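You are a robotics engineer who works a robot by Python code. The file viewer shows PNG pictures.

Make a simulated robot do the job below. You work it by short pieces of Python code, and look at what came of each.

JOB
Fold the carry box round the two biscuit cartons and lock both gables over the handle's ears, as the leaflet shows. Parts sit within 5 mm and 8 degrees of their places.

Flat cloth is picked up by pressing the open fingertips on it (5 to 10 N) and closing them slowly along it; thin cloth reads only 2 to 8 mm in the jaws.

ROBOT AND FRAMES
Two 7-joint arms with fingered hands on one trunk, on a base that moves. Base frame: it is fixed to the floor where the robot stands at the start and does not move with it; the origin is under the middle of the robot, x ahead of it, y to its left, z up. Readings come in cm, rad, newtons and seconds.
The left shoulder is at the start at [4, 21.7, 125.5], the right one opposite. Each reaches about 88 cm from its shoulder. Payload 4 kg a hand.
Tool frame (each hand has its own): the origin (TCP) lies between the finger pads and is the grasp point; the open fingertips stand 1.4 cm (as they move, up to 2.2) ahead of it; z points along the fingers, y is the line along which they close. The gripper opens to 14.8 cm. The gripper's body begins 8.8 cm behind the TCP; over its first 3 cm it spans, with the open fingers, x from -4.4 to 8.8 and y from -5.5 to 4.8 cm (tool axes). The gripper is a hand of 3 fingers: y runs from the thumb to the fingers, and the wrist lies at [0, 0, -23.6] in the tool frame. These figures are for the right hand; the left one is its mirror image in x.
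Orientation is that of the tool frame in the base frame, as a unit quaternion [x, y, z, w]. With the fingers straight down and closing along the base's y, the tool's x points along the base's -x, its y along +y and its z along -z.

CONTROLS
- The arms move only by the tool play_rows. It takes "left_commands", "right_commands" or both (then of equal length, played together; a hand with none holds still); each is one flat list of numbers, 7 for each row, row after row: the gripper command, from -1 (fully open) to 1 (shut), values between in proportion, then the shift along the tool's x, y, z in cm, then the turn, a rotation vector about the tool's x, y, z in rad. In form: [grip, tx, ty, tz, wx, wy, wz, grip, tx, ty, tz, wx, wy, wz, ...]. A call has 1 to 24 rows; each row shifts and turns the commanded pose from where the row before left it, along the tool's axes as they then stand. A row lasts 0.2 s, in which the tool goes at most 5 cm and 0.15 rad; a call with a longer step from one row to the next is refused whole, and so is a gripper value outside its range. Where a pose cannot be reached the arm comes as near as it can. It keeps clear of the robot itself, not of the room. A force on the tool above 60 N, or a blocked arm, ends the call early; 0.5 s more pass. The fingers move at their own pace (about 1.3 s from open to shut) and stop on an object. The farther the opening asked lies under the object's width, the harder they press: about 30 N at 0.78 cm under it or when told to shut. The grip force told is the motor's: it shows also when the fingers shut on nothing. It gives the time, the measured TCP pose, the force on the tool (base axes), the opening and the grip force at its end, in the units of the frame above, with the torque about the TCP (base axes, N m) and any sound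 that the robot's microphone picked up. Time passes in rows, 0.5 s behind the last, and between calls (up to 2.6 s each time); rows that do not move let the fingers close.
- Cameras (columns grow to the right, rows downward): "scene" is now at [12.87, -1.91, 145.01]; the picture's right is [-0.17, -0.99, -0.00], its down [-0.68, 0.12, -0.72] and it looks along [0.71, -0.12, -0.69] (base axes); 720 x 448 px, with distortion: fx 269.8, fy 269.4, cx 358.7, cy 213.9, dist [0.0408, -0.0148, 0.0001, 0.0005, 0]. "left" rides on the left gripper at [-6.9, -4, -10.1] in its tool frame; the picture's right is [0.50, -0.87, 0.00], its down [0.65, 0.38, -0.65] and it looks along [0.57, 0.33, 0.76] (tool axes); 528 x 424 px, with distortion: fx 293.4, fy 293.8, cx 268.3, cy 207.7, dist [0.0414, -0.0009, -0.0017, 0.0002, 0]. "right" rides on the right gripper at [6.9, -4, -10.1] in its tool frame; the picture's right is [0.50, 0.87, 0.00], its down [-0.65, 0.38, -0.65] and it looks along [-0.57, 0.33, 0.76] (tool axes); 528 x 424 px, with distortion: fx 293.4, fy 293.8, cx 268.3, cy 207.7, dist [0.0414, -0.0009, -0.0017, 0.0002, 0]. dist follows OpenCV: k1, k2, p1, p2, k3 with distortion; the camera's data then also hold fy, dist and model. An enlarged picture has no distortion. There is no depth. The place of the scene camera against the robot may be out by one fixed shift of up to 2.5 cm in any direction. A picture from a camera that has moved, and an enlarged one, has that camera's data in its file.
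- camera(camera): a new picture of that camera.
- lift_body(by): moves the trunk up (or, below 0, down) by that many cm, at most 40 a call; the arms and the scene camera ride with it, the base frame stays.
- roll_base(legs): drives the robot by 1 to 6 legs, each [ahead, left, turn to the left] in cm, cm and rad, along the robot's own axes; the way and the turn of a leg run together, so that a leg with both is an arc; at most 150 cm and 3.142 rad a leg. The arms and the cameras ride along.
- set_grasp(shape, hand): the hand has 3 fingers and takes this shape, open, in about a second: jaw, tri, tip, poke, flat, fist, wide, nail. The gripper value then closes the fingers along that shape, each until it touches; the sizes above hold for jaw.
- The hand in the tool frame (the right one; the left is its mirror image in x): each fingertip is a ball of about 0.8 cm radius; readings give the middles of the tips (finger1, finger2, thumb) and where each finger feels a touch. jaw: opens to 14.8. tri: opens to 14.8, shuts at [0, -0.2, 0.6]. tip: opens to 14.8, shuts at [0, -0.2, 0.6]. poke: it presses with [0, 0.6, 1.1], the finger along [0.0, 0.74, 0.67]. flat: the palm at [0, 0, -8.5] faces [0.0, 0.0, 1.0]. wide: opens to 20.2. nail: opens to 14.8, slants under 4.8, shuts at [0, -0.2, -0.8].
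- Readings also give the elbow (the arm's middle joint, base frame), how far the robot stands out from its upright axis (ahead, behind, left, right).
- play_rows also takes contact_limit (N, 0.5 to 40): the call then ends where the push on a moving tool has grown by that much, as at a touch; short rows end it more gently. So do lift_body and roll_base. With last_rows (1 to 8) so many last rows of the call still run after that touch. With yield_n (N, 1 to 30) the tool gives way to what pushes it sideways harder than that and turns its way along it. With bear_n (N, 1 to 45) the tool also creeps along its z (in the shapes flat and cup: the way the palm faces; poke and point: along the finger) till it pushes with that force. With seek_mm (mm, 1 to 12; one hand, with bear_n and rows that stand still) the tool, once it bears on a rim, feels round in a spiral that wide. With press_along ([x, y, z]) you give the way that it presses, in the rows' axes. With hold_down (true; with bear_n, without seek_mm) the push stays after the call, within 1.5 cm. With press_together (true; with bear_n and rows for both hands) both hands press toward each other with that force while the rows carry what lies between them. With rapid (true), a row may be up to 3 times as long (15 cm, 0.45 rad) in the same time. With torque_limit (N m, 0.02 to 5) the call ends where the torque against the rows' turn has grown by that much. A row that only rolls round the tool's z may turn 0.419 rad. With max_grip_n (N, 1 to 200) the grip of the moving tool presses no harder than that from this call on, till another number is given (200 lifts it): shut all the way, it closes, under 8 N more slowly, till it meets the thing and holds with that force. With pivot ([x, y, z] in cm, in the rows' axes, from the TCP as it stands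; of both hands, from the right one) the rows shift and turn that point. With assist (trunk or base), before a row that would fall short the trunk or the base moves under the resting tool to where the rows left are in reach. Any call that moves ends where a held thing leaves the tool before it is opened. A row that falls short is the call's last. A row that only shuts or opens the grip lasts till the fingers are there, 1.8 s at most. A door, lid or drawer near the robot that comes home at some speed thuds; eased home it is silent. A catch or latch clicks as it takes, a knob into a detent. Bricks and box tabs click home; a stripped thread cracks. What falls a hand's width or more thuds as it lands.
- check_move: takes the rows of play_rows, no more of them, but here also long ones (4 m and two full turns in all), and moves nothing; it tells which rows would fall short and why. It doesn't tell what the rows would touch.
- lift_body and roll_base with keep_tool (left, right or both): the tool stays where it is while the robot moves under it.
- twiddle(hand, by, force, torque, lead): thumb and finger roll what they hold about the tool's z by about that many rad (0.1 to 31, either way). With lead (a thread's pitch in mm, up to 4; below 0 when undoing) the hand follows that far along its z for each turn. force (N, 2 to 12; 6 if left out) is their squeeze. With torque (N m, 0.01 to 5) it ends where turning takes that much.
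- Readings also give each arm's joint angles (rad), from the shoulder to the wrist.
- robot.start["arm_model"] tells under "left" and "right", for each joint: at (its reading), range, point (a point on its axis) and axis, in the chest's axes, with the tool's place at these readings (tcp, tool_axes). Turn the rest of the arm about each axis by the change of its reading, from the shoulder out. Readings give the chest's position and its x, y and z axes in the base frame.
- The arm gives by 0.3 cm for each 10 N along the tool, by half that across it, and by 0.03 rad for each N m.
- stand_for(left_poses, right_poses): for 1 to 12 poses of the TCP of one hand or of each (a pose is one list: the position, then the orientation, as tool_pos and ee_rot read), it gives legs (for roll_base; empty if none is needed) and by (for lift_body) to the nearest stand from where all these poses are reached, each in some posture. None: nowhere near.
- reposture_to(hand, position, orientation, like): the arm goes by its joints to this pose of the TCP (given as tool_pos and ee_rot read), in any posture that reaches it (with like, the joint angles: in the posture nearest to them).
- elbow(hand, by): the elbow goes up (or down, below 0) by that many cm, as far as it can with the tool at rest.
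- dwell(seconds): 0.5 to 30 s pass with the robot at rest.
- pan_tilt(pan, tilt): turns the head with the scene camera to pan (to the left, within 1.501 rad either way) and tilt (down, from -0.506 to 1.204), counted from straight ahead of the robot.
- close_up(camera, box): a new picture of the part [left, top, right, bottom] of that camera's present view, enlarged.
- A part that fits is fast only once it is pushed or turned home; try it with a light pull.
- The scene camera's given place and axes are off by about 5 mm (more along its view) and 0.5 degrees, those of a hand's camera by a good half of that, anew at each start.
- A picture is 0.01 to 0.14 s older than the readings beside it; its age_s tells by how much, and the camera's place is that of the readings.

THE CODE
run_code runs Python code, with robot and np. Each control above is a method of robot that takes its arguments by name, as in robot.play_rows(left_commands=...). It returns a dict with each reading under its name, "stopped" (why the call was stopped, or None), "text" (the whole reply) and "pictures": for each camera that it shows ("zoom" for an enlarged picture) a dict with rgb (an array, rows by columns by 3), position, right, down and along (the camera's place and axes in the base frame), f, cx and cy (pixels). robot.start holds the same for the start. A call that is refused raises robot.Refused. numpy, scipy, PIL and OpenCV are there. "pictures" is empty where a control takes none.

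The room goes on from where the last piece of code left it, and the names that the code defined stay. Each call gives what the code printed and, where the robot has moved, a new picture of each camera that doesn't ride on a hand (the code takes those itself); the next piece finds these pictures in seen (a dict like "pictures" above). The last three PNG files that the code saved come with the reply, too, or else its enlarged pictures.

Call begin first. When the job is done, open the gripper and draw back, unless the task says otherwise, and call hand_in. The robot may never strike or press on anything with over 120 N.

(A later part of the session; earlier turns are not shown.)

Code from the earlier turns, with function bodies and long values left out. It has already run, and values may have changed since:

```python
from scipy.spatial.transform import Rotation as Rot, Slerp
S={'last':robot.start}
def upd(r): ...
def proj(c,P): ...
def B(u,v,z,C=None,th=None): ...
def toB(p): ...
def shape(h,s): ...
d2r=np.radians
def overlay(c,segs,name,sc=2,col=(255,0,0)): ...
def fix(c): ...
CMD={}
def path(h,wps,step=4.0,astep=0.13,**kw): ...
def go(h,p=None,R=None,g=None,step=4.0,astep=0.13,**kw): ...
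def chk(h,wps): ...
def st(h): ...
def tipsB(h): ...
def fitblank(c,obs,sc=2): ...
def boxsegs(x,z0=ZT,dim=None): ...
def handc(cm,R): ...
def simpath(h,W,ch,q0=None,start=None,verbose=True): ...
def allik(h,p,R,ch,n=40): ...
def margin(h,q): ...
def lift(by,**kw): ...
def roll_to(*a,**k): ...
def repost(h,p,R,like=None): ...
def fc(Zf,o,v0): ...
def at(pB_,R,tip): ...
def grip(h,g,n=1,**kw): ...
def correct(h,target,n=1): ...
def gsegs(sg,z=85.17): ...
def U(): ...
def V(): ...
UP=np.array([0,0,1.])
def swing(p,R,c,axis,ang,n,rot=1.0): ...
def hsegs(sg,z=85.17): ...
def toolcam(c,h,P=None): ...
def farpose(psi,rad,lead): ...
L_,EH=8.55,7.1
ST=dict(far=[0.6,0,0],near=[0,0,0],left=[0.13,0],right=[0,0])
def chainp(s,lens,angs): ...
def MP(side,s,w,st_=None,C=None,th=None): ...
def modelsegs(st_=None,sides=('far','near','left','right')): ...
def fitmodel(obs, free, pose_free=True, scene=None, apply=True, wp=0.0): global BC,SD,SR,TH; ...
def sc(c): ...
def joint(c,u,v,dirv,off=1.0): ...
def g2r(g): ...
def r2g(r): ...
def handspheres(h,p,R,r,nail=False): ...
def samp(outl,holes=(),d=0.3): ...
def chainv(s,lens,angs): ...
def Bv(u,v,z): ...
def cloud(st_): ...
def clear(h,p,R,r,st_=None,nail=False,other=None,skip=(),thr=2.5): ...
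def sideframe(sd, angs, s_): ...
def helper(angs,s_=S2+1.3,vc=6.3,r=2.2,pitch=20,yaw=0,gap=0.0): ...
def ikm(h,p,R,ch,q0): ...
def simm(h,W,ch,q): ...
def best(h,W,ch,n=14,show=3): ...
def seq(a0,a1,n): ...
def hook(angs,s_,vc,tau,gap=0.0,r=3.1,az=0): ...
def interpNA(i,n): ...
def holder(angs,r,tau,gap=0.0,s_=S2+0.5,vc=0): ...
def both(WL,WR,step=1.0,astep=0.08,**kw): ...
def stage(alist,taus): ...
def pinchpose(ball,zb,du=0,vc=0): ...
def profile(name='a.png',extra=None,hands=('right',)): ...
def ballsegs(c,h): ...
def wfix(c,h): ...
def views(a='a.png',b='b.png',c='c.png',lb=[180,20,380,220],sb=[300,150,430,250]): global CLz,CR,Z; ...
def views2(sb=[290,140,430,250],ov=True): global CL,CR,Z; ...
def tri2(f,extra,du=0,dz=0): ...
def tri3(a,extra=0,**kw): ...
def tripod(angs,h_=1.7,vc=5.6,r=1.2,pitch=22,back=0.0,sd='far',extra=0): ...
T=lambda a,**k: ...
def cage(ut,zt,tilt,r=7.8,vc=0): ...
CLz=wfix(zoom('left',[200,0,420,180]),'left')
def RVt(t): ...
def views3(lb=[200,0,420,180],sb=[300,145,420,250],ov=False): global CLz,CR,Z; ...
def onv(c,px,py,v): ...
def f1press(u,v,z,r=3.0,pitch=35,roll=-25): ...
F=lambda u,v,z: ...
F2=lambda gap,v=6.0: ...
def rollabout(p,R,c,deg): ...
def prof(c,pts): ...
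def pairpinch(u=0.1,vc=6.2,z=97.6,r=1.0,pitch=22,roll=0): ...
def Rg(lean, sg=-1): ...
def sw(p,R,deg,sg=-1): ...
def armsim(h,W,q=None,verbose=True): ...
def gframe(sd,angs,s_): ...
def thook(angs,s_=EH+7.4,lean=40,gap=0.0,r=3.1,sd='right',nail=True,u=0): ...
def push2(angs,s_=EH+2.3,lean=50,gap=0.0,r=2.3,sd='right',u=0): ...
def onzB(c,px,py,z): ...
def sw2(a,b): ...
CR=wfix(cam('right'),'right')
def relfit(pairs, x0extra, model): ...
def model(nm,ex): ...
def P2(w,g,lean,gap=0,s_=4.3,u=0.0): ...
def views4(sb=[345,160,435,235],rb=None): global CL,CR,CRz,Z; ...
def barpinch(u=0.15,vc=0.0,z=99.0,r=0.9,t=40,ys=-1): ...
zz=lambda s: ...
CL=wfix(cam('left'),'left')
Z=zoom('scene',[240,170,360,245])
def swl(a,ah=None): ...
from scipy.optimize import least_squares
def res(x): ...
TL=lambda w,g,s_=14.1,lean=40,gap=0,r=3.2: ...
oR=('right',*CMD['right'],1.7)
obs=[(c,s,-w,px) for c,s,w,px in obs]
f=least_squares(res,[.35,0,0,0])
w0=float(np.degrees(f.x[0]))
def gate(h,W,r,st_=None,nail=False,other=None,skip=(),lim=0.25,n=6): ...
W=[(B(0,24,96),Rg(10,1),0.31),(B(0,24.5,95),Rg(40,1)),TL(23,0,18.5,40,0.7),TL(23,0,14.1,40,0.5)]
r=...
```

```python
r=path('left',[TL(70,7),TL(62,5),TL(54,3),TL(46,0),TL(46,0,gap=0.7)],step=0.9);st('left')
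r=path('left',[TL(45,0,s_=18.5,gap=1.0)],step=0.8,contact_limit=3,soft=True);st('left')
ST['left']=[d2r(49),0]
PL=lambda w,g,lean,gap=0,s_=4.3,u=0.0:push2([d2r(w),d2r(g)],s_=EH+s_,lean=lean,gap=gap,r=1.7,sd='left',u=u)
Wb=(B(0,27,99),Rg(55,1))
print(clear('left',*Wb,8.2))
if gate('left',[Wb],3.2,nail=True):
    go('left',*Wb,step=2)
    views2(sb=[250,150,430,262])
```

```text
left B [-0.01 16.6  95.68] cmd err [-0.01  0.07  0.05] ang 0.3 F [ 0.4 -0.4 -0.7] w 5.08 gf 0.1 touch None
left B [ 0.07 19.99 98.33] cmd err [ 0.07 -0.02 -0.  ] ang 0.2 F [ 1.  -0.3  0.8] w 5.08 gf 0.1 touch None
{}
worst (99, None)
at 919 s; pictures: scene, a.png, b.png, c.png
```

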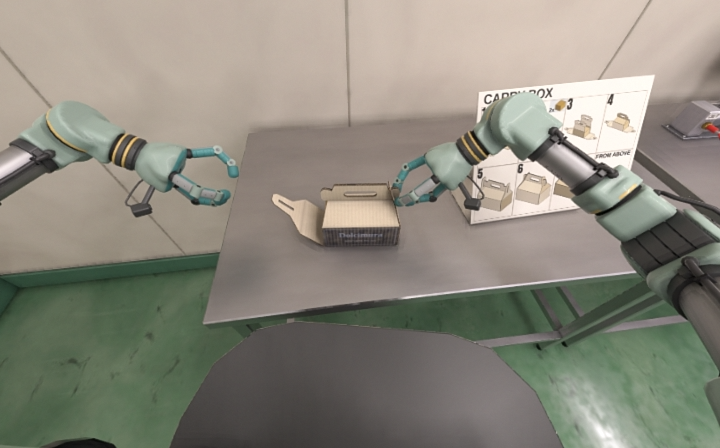

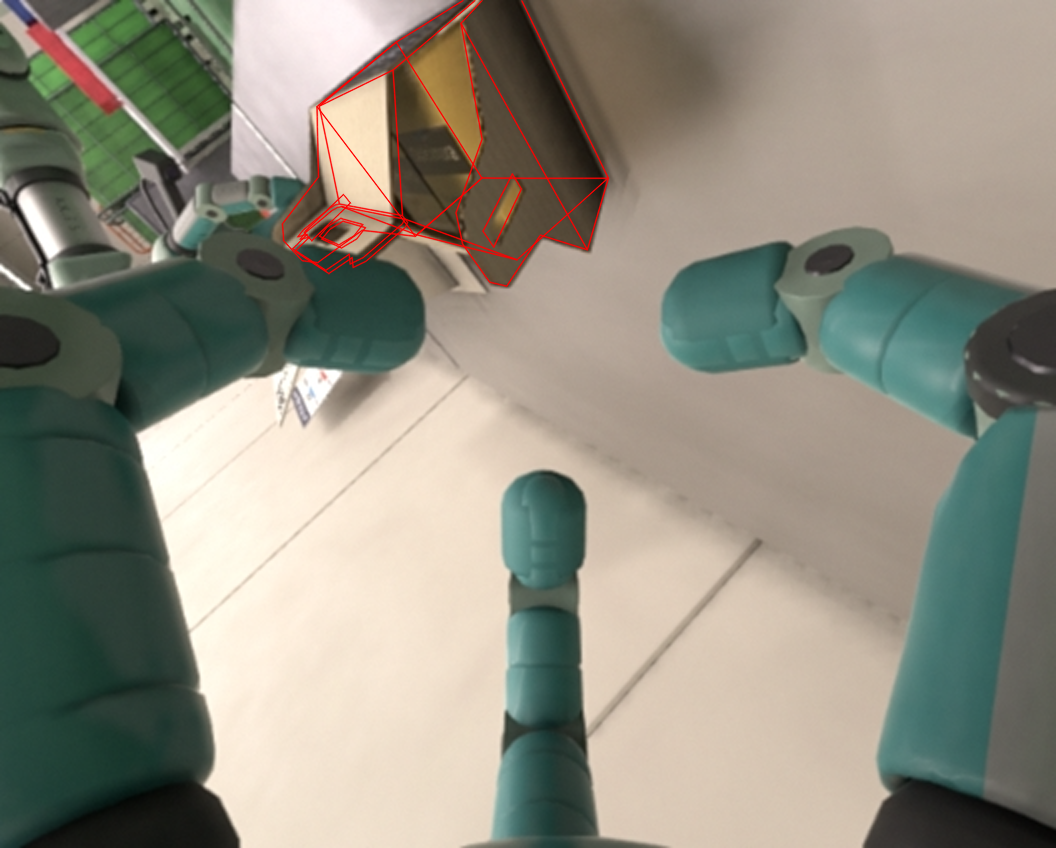

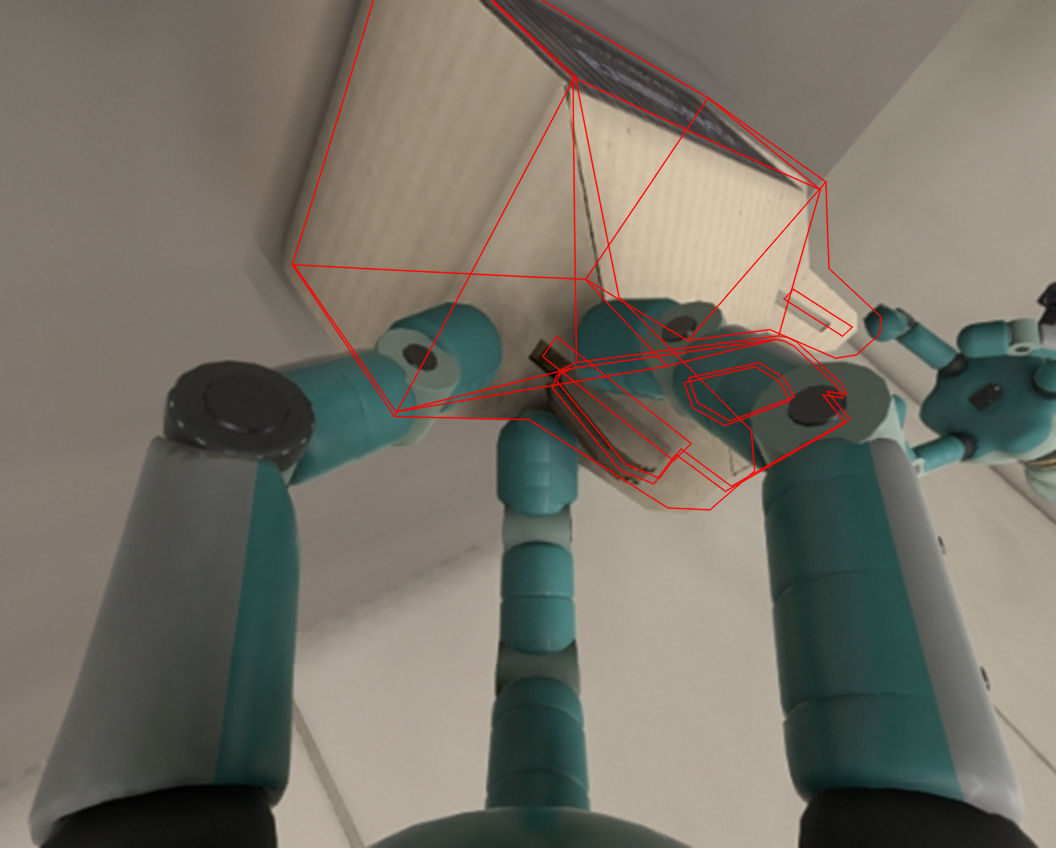

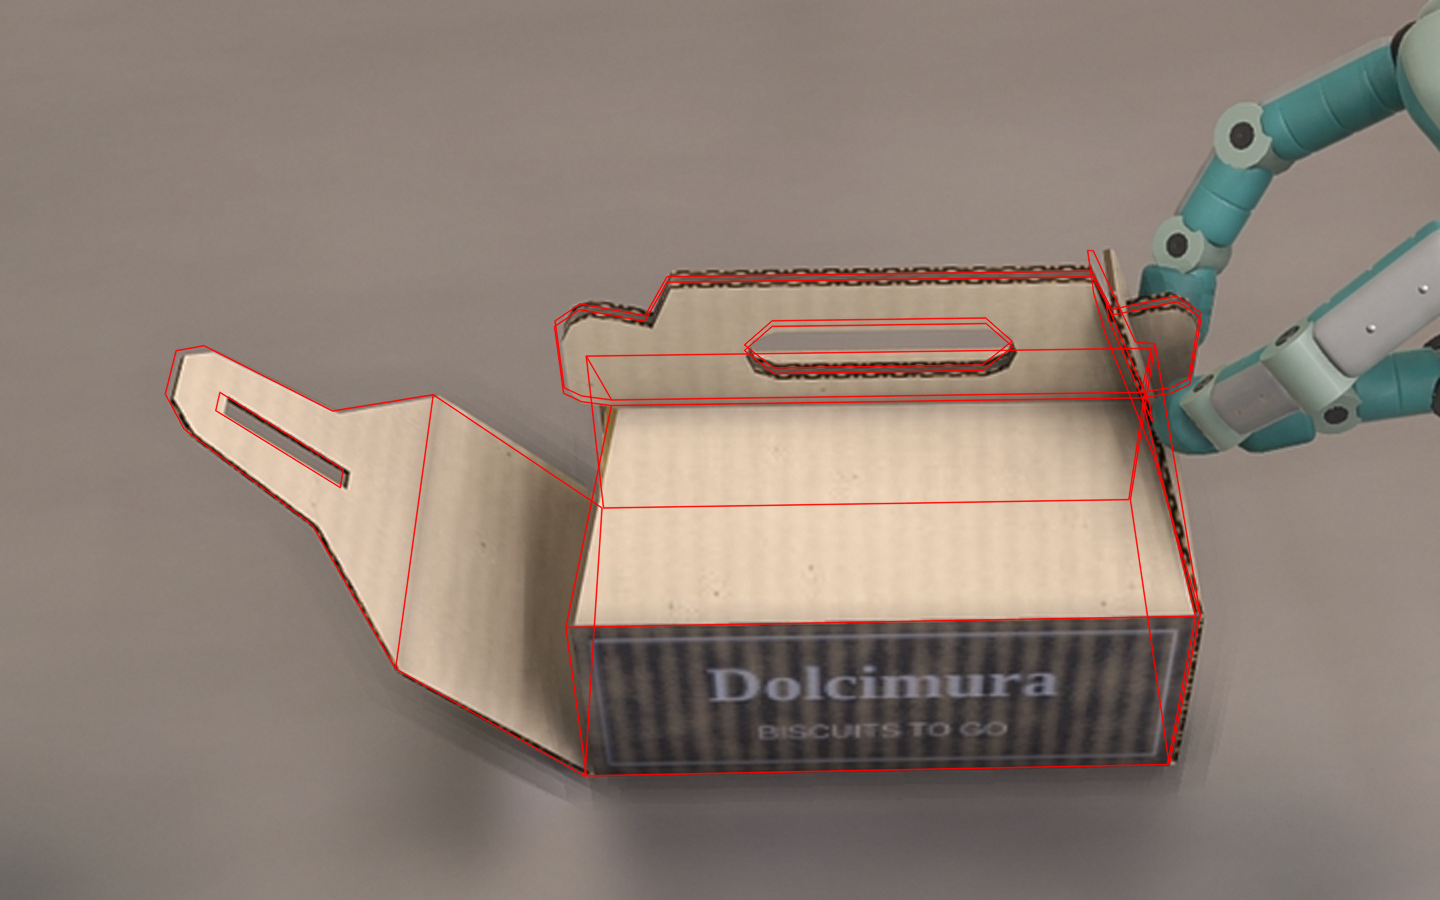

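```python
shape('left','jaw');grip('left',r2g(1.7),6,max_grip_n=6)
BC=B(0.0,-0.1,85.2)
ST['right']=[d2r(90),d2r(20)]
pB,RB=barpinch(u=-0.03,vc=0.0,z=98.8,t=15,r=0.9)
W=[P2(90,22,42,gap=4.5),(B(0,-11,104),Rg(35,-1)),(pB+UP*7-V()*3,RB,r2g(2.0)),(pB+UP*3.5-V()*0.9,RB)]
print(clear('right',pB,RB,2.0))
st_=dict(ST);st_['left']=[d2r(90),d2r(23)]
print(clear('left',*PL(90,23,42),1.7,st_,other=('right',pB,RB,0.9)),clear('right',pB,RB,0.9,st_))
armsim('right',W+[(pB,RB)])
if gate('right',W[1:],2.0,lim=-9) and chk('right',W):
    path('right',W[:1],step=1.0)
    if gate('right',W[1:],2.0):
        path('right',W[1:],step=2.5,astep=0.12);st('right')
        views2(sb=[280,140,430,240])
```

```text
{'far': ('f2tip', 0.5), 'near': ('f2tip', 0.3), 'right': ('f1L1', 1.2)}
{'far': ('f2tip', 0.5), 'near': ('f1tip', 0.5), 'left': ('f1tip', 0.0)} {'far': ('thtip', -0.3), 'near': ('f1tip', -0.3), 'right': ('f1L1', 1.4)}
[ 1.12  0.63 -1.    1.49  2.28 -1.66 -0.45] 0.0 elb [-23.97 -41.93 109.89] wr [ -0.01 -28.76 115.64] leaf 10.3
[ 1.32  0.59 -1.09  1.54  2.31 -1.75 -0.22] 0.0 elb [-21.28 -40.72 115.16] wr [ -0.01 -24.53 123.29] leaf 12.8
[ 1.4   0.24 -1.03  1.49  2.3  -2.28 -1.23] 0.0 elb [-15.45 -29.43 117.17] wr [ -0.25  -9.27 129.13] leaf 14.8
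[ 1.32  0.19 -1.02  1.48  2.2  -2.25 -1.24] 0.0 elb [-15.48 -27.68 114.32] wr [ -0.25  -7.17 125.63] leaf 19.6
[ 1.24  0.17 -1.01  1.48  2.1  -2.22 -1.28] 0.0 elb [-15.99 -26.76 111.52] wr [ -0.25  -6.27 122.13] leaf 18.6
worst (0.8, 'far', ('f2tip', 0.8))
every row is in reach
worst (1.4, 'near', ('f1tip', 1.4))
right B [ -0.35  -1.15 102.73] cmd err [-0.09 -0.09 -0.15] ang 0.9 F [-0.6 -0.2  0. ] w 2.65 gf 0.2 touch None
at 930 s; pictures: scene, a.png, b.png, c.png
```

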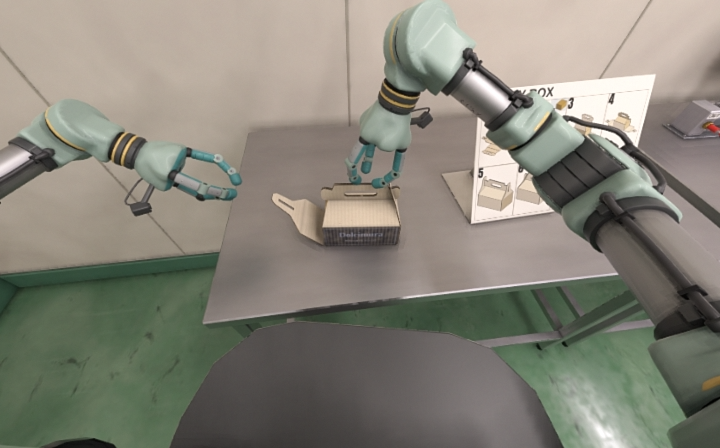

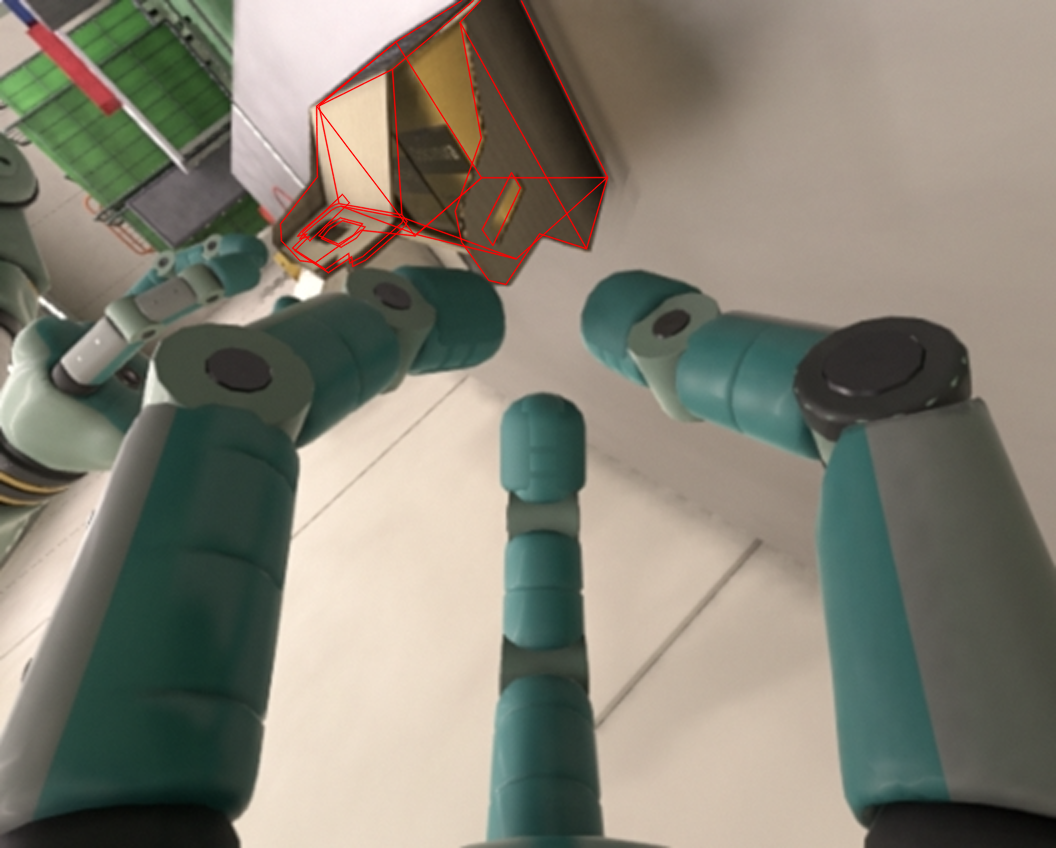

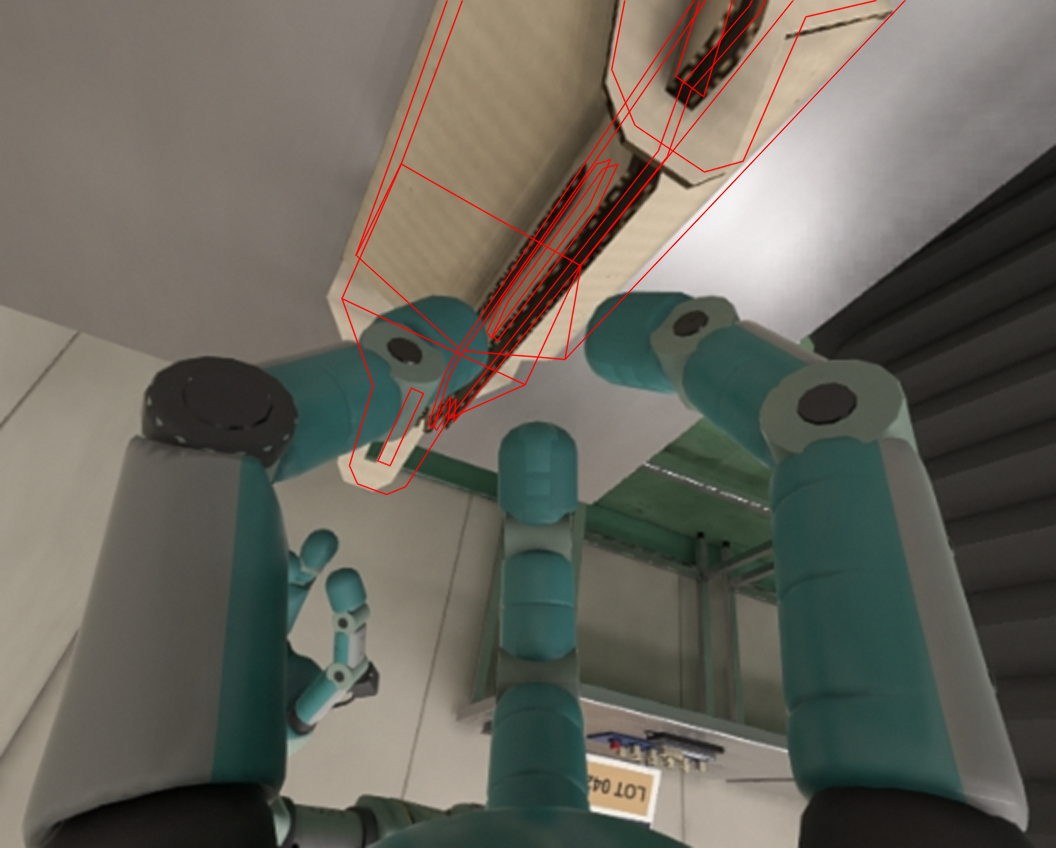

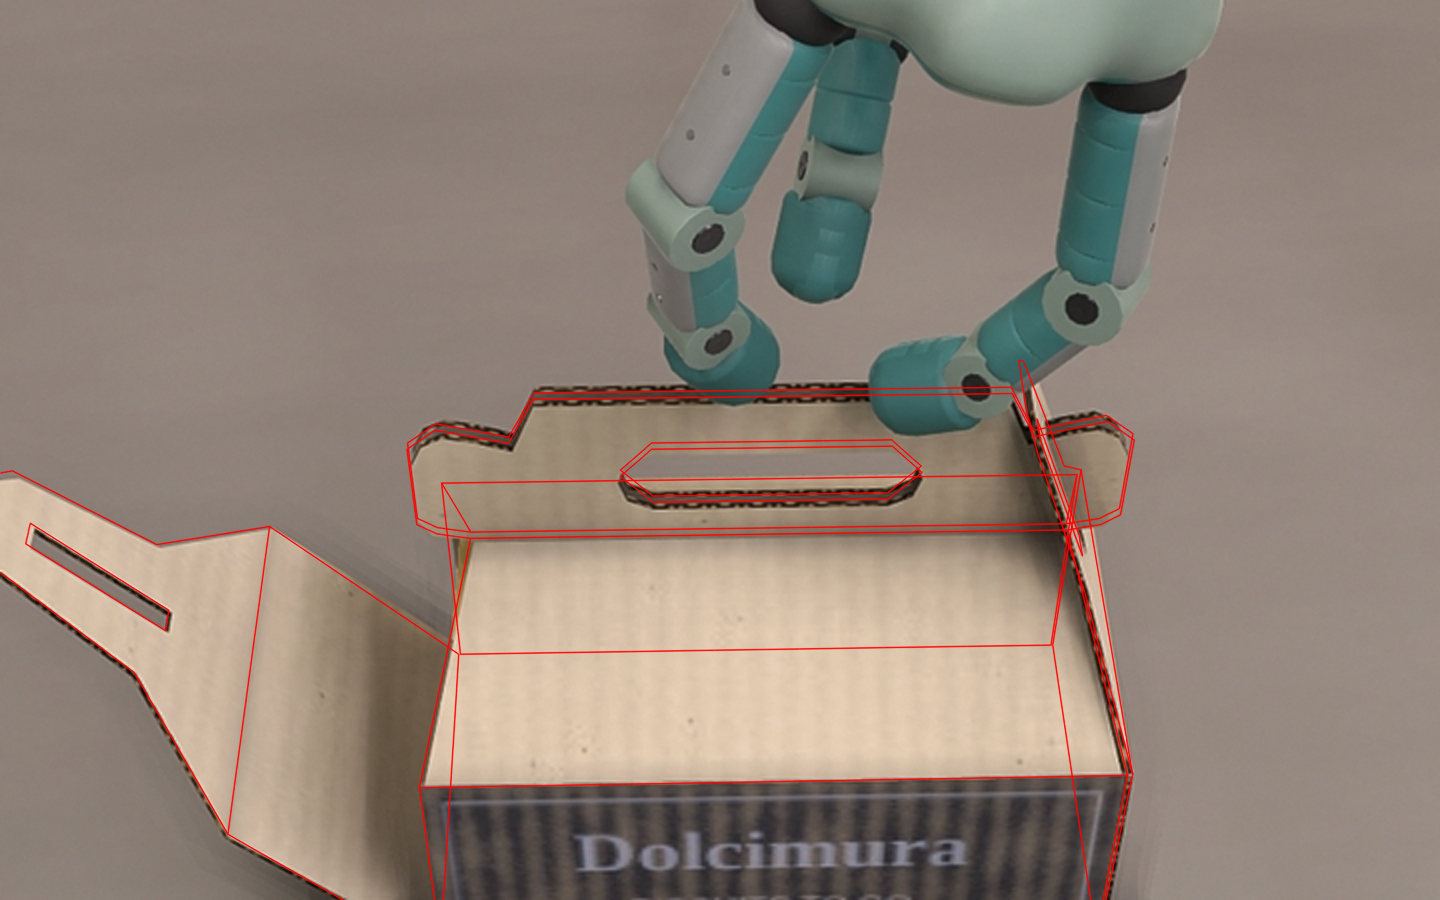

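```python
BP=lambda r,u=0.0,z=98.85,vc=0.0,t=15:(*barpinch(u=u,vc=vc,z=z,t=t,r=r),r2g(r))
go('right',*BP(2.0,z=101.5,vc=-0.6,u=0.05),step=1)
r=go('right',*BP(2.0,u=0.05),step=0.4,contact_limit=2.5,soft=True);st('right');print(tipsB('right'))
if not r['stopped']:
    path('right',[BP(1.6,u=0.05),BP(1.6,u=0.05)],step=0.1,max_grip_n=5);grip('right',r2g(1.6),2);st('right');print(tipsB('right'))
views3(lb=[100,40,280,184],sb=[300,160,420,235])
```

```text
right B [-0.62 -0.23 99.38] cmd err [-0.17 -0.08 -0.05] ang 0.8 F [ 0.2 -0.5  0.1] w 2.65 gf 0.1 touch None
[[-1.67 -1.83 98.37]
 [-1.78  1.67 99.35]
 [ 1.49 -0.05 98.77]]
STOP stopped in row 2 (right hand): the held thing left the tool; the commanded pose is now the measured one
t 935.1 stopped stopped in row 2 (right hand): the held thing left the tool; the commanded pose is now the measured one
  left [68.22 13.9  99.2 ] y [-0.03 -0.58  0.82] z [-0.05 -0.82 -0.58] F [ 0.   0.2 -0.8] w 2.02 gf 0.0
  right [ 66.17 -13.16  99.49] y [-1.    0.05 -0.  ] z [ 0.01  0.26 -0.96] F [-0.3  0.  -0.4] w 1.8 gf 0.0
Traceback (most recent call last):
  File "code196", line 5, in <module>
    path('right',[BP(1.6,u=0.05),BP(1.6,u=0.05)],step=0.1,max_grip_n=5);grip('right',r2g(1.6),2);st('right');print(tipsB('right'))
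                                                                        ~~~~^^^^^^^^^^^^^^^^^^^^
  File "code59", line 4, in grip
    return play(rows,None,**kw) if h=='left' else play(None,rows,**kw)
                                                  ~~~~^^^^^^^^^^^^^^^^
  File "code41", line 28, in play
    brief(r); raise Halt(r['stopped'])
              ^^^^^^^^^^^^^^^^^^^^^^^^
Halt: stopped in row 2 (right hand): the held thing left the tool; the commanded pose is now the measured one
at 935 s; pictures: scene
```

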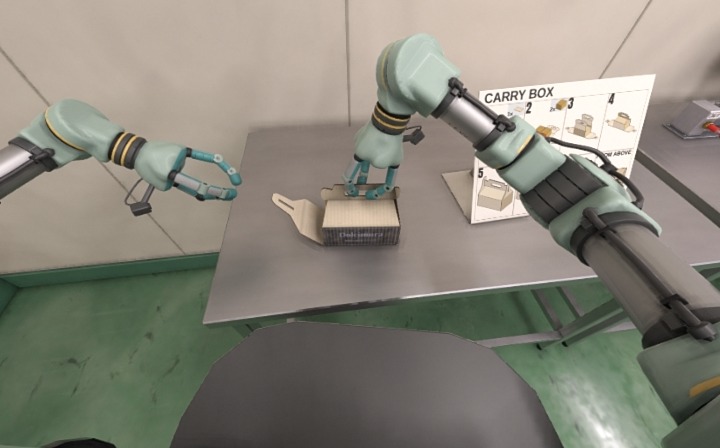

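```python
upd(robot.dwell(seconds=0.5));st('right');print(tipsB('right'))
views3(lb=[100,40,280,184],sb=[300,160,420,235])
```

```text
right B [-0.44 -0.06 99.5 ] cmd err [0.   0.   0.01] ang 0.0 F [ 0.42 -0.29 -0.12] w 1.8 gf 0.1 touch None
[[-1.28 -1.33 98.5 ]
 [-1.32  1.5  99.29]
 [ 1.29  0.09 98.92]]
at 936 s; pictures: scene, a.png, b.png, c.png
```

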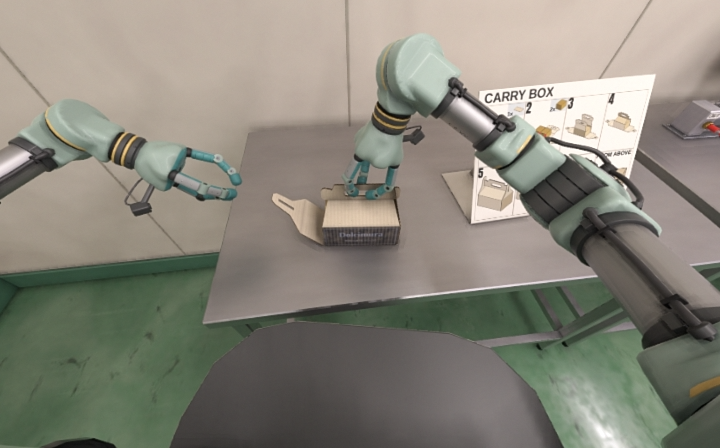

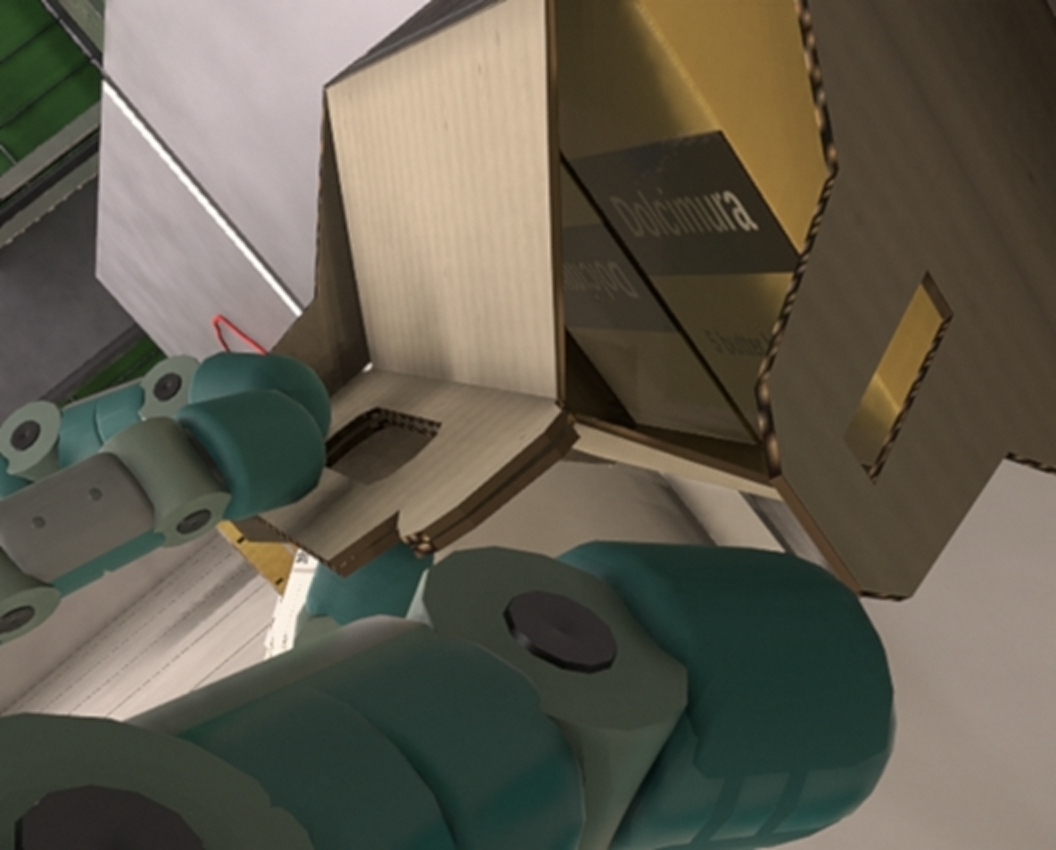

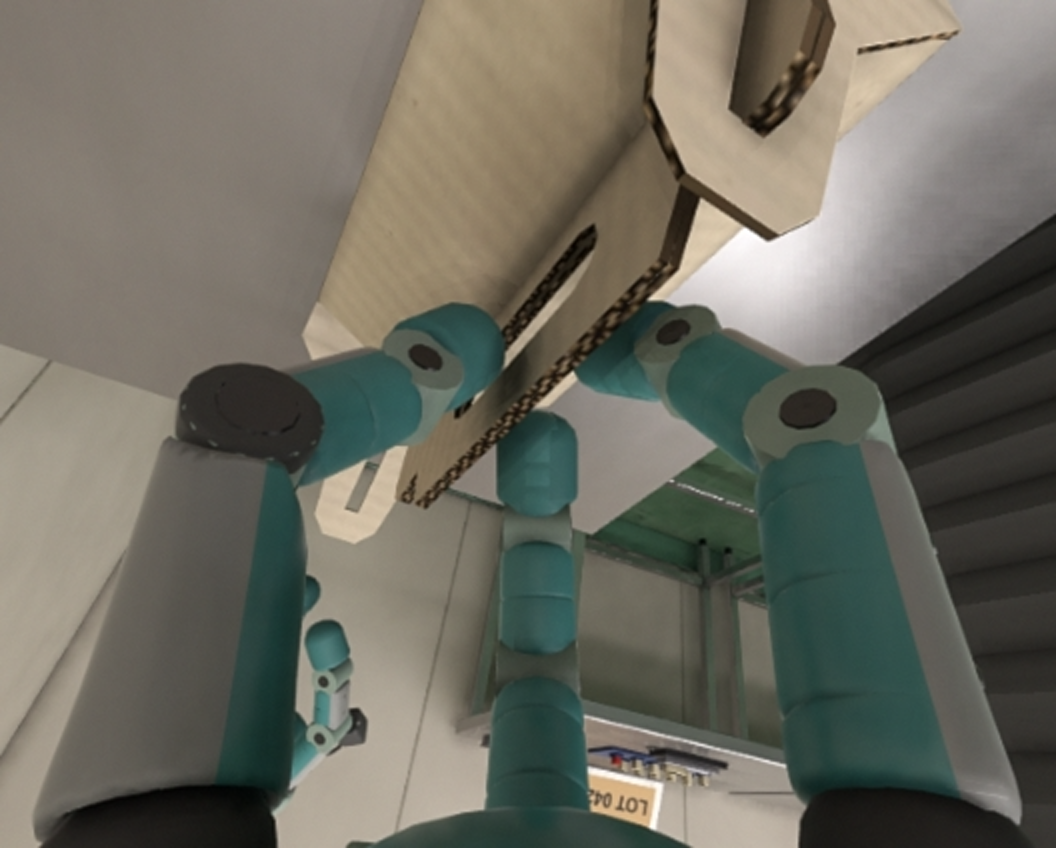

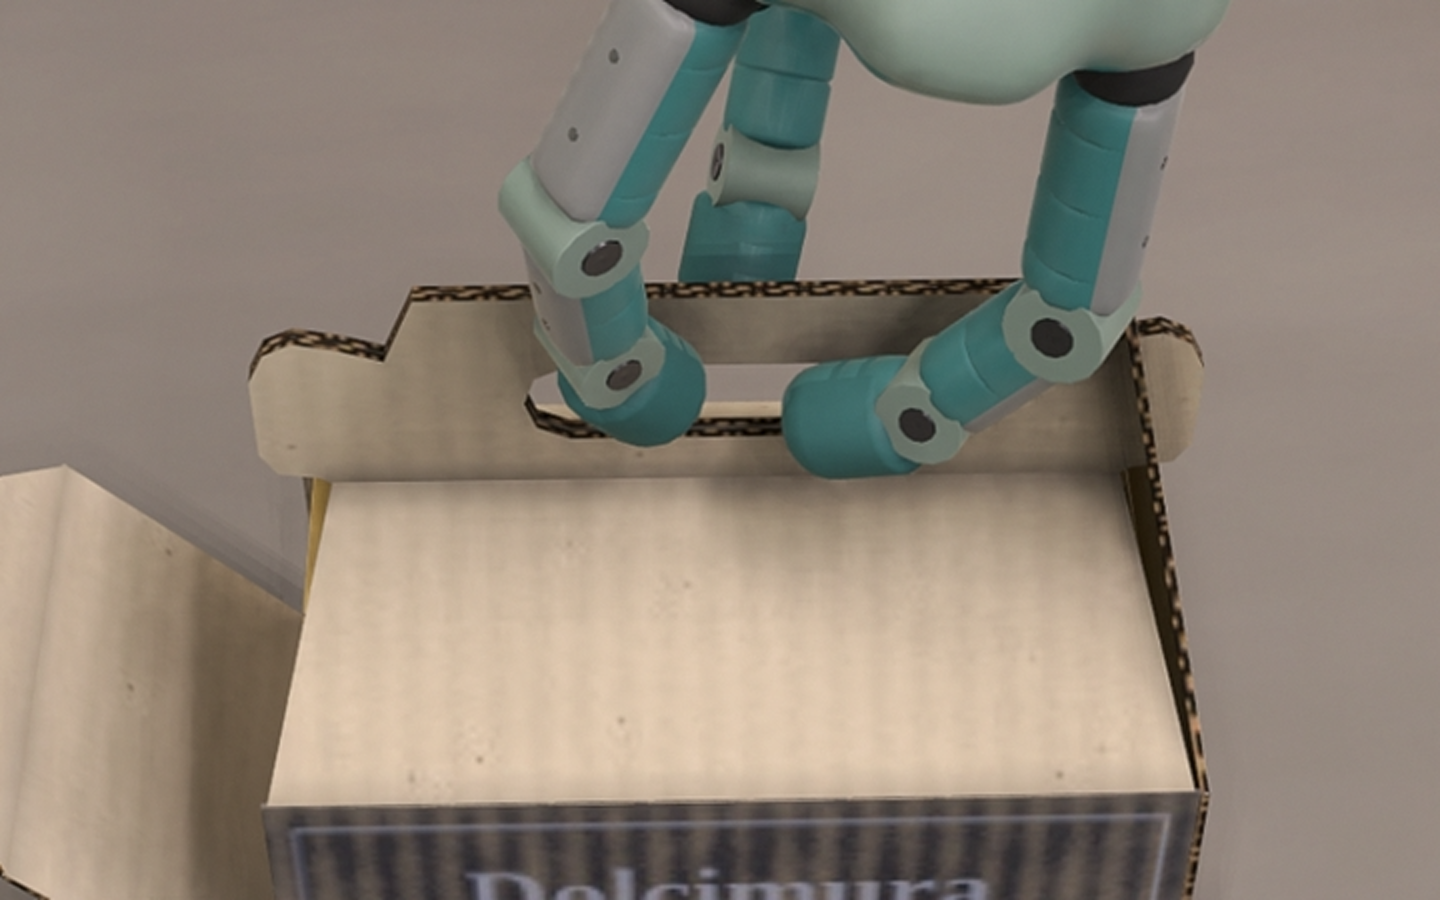

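```python
def fitg(sd,obs,x0,pw=10):
    def res(x):
        st_=dict(ST);st_[sd]=[x[0],x[1]];C=B(x[2],x[3],85.2)
        return np.concatenate([(proj(c,MP(sd,s,w,st_,C))[0]+.5)*2-.5-px for c,s,w,px in obs]+[[x[2]*pw,x[3]*pw]])
    f=least_squares(res,[d2r(x0[0]),d2r(x0[1]),0,0]);print(sd,np.degrees(f.x[:2]),'sum',np.degrees(f.x[:2].sum()),f.x[2:],np.round(f.fun,1));return f
Zf=fix(Z)
f=fitg('right',[(CR,15.5,0.8,(682,181)),(CR,15.5,-0.8,(772,237)),(CR,EH+6.89,0.34,(731,110)),(CR,EH+6.89,-0.34,(763,135)),(CR,14.75,1.55,(648,100)),(CR,14.75,-1.55,(818,215))],(90,18),30)
st_=dict(ST);st_['right']=list(f.x[:2])
overlay(CR,modelsegs(st_),'a.png');overlay(Zf,modelsegs(st_),'b.png');overlay(CLz,modelsegs(st_),'c.png')
```

```text
right [88.59 19.56] sum 108.150167936042 [-0.18  0.  ] [-2.6 -4.   0.1  0.1 -1.6 -1.5  3.1 -0.1 -2.1  0.7  1.7  4.8 -5.4  0. ]
at 936 s; pictures: a.png, b.png, c.png
```

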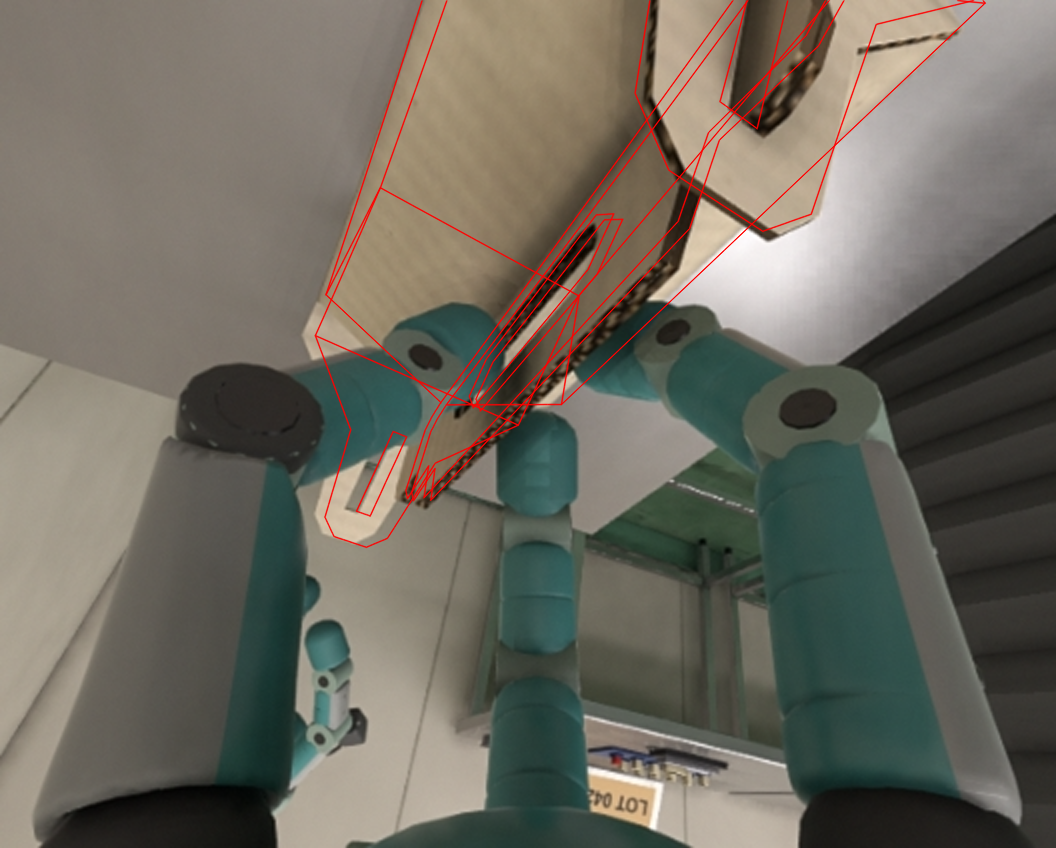

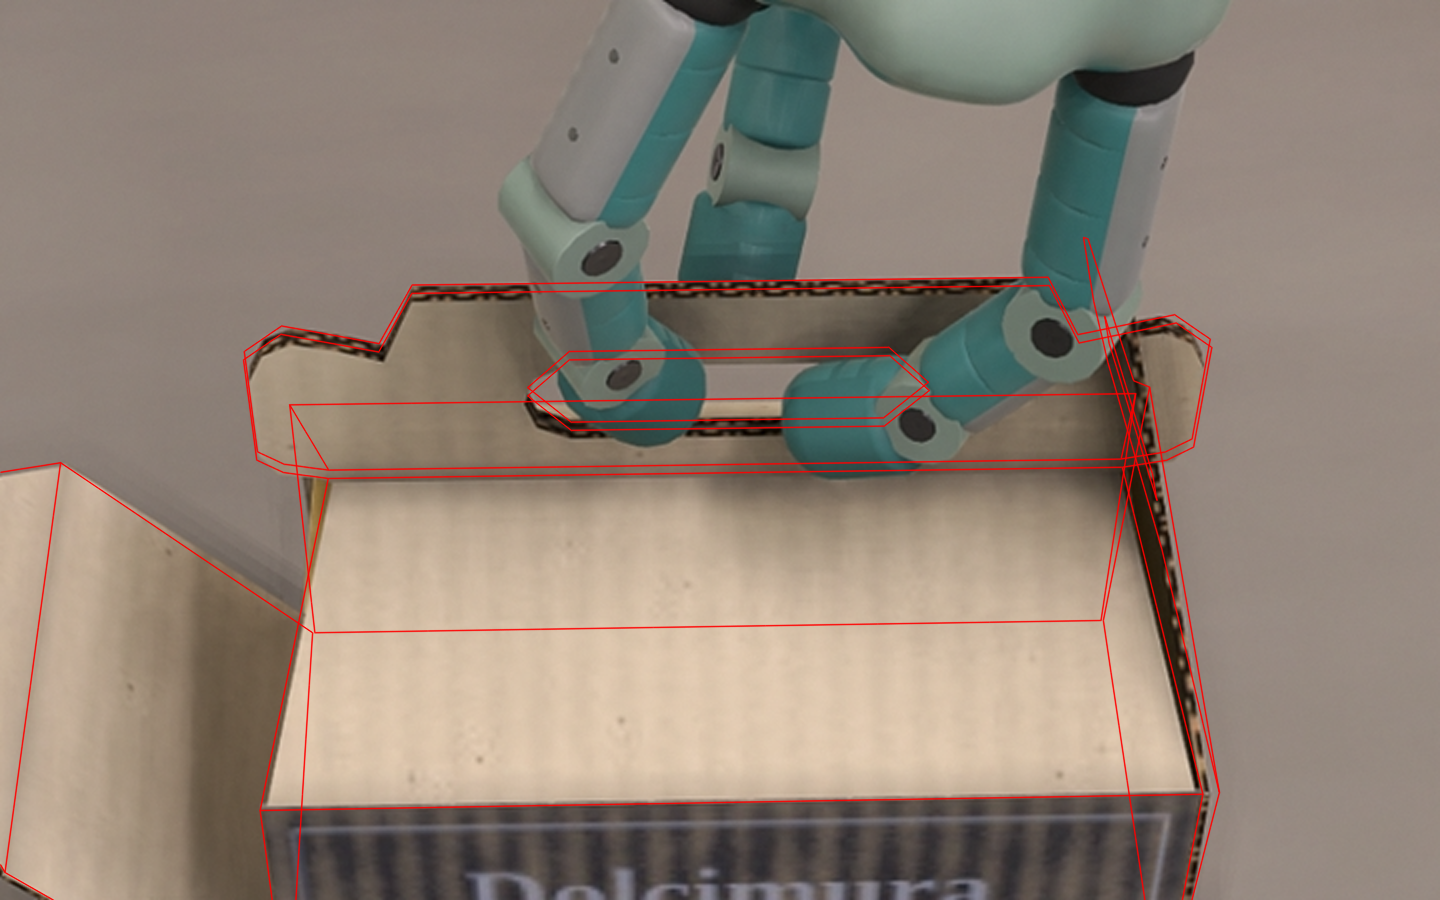

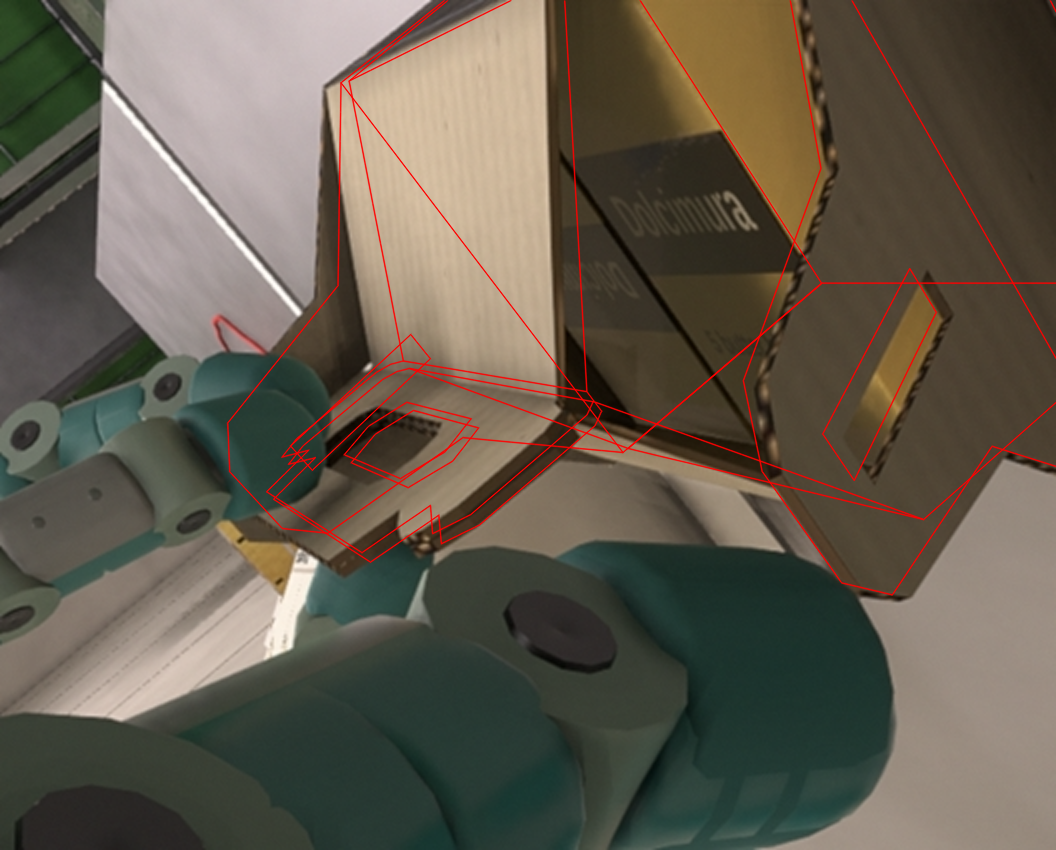

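```python
_upd0=upd
def upd(r):
    if 'left_tool_pos' in r: S['last']=r
    for l in r.get('text','').split('\n'):
        if 'heard' in l: print('  >>',l)
    return r
ST['right']=[d2r(90),d2r(12.5)]
go('right',*BP(2.0,u=0.05),step=0.1,soft=True);grip('right',r2g(2.0),2,soft=True);st('right')
r=go('right',*BP(2.0,z=103,vc=-0.9,u=0.05),step=0.6,contact_limit=2.5,soft=True);st('right')
W=[(pB+UP*7-V()*3,RB),(B(0,-11.5,104.5),Rg(35,-1),r2g(1.7)),P2(90,12.5,42,gap=4.0),P2(90,12.5,42,gap=1.2)]
print(clear('right',*P2(90,12.5,42,gap=0.0),1.7))
if not r['stopped'] and gate('right',W,1.8) and chk('right',W):
    path('right',W,step=2.5,astep=0.12);st('right')
    views2(sb=[290,160,430,248])
```

```text
right B [-0.44 -0.2  99.35] cmd err [ 0.01 -0.05 -0.08] ang 0.3 F [ 0.   -0.32  0.31] w 2.52 gf 0.2 touch None
right B [ -0.57  -1.16 103.46] cmd err [-0.12 -0.1  -0.12] ang 0.4 F [-0.5  0.8  0.5] w 2.53 gf 0.1 touch None
{'far': ('f2tip', 0.5), 'near': ('f1tip', 0.5), 'right': ('f2tip', 0.0)}
worst (1.0, 'far', ('f2tip', 1.0))
every row is in reach
right B [ -0.22 -10.92  96.89] cmd err [-0.22 -0.21  0.11] ang 0.2 F [-0.2  0.6 -0.9] w 1.91 gf 0.0 touch None
at 944 s; pictures: scene, a.png, b.png, c.png
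```

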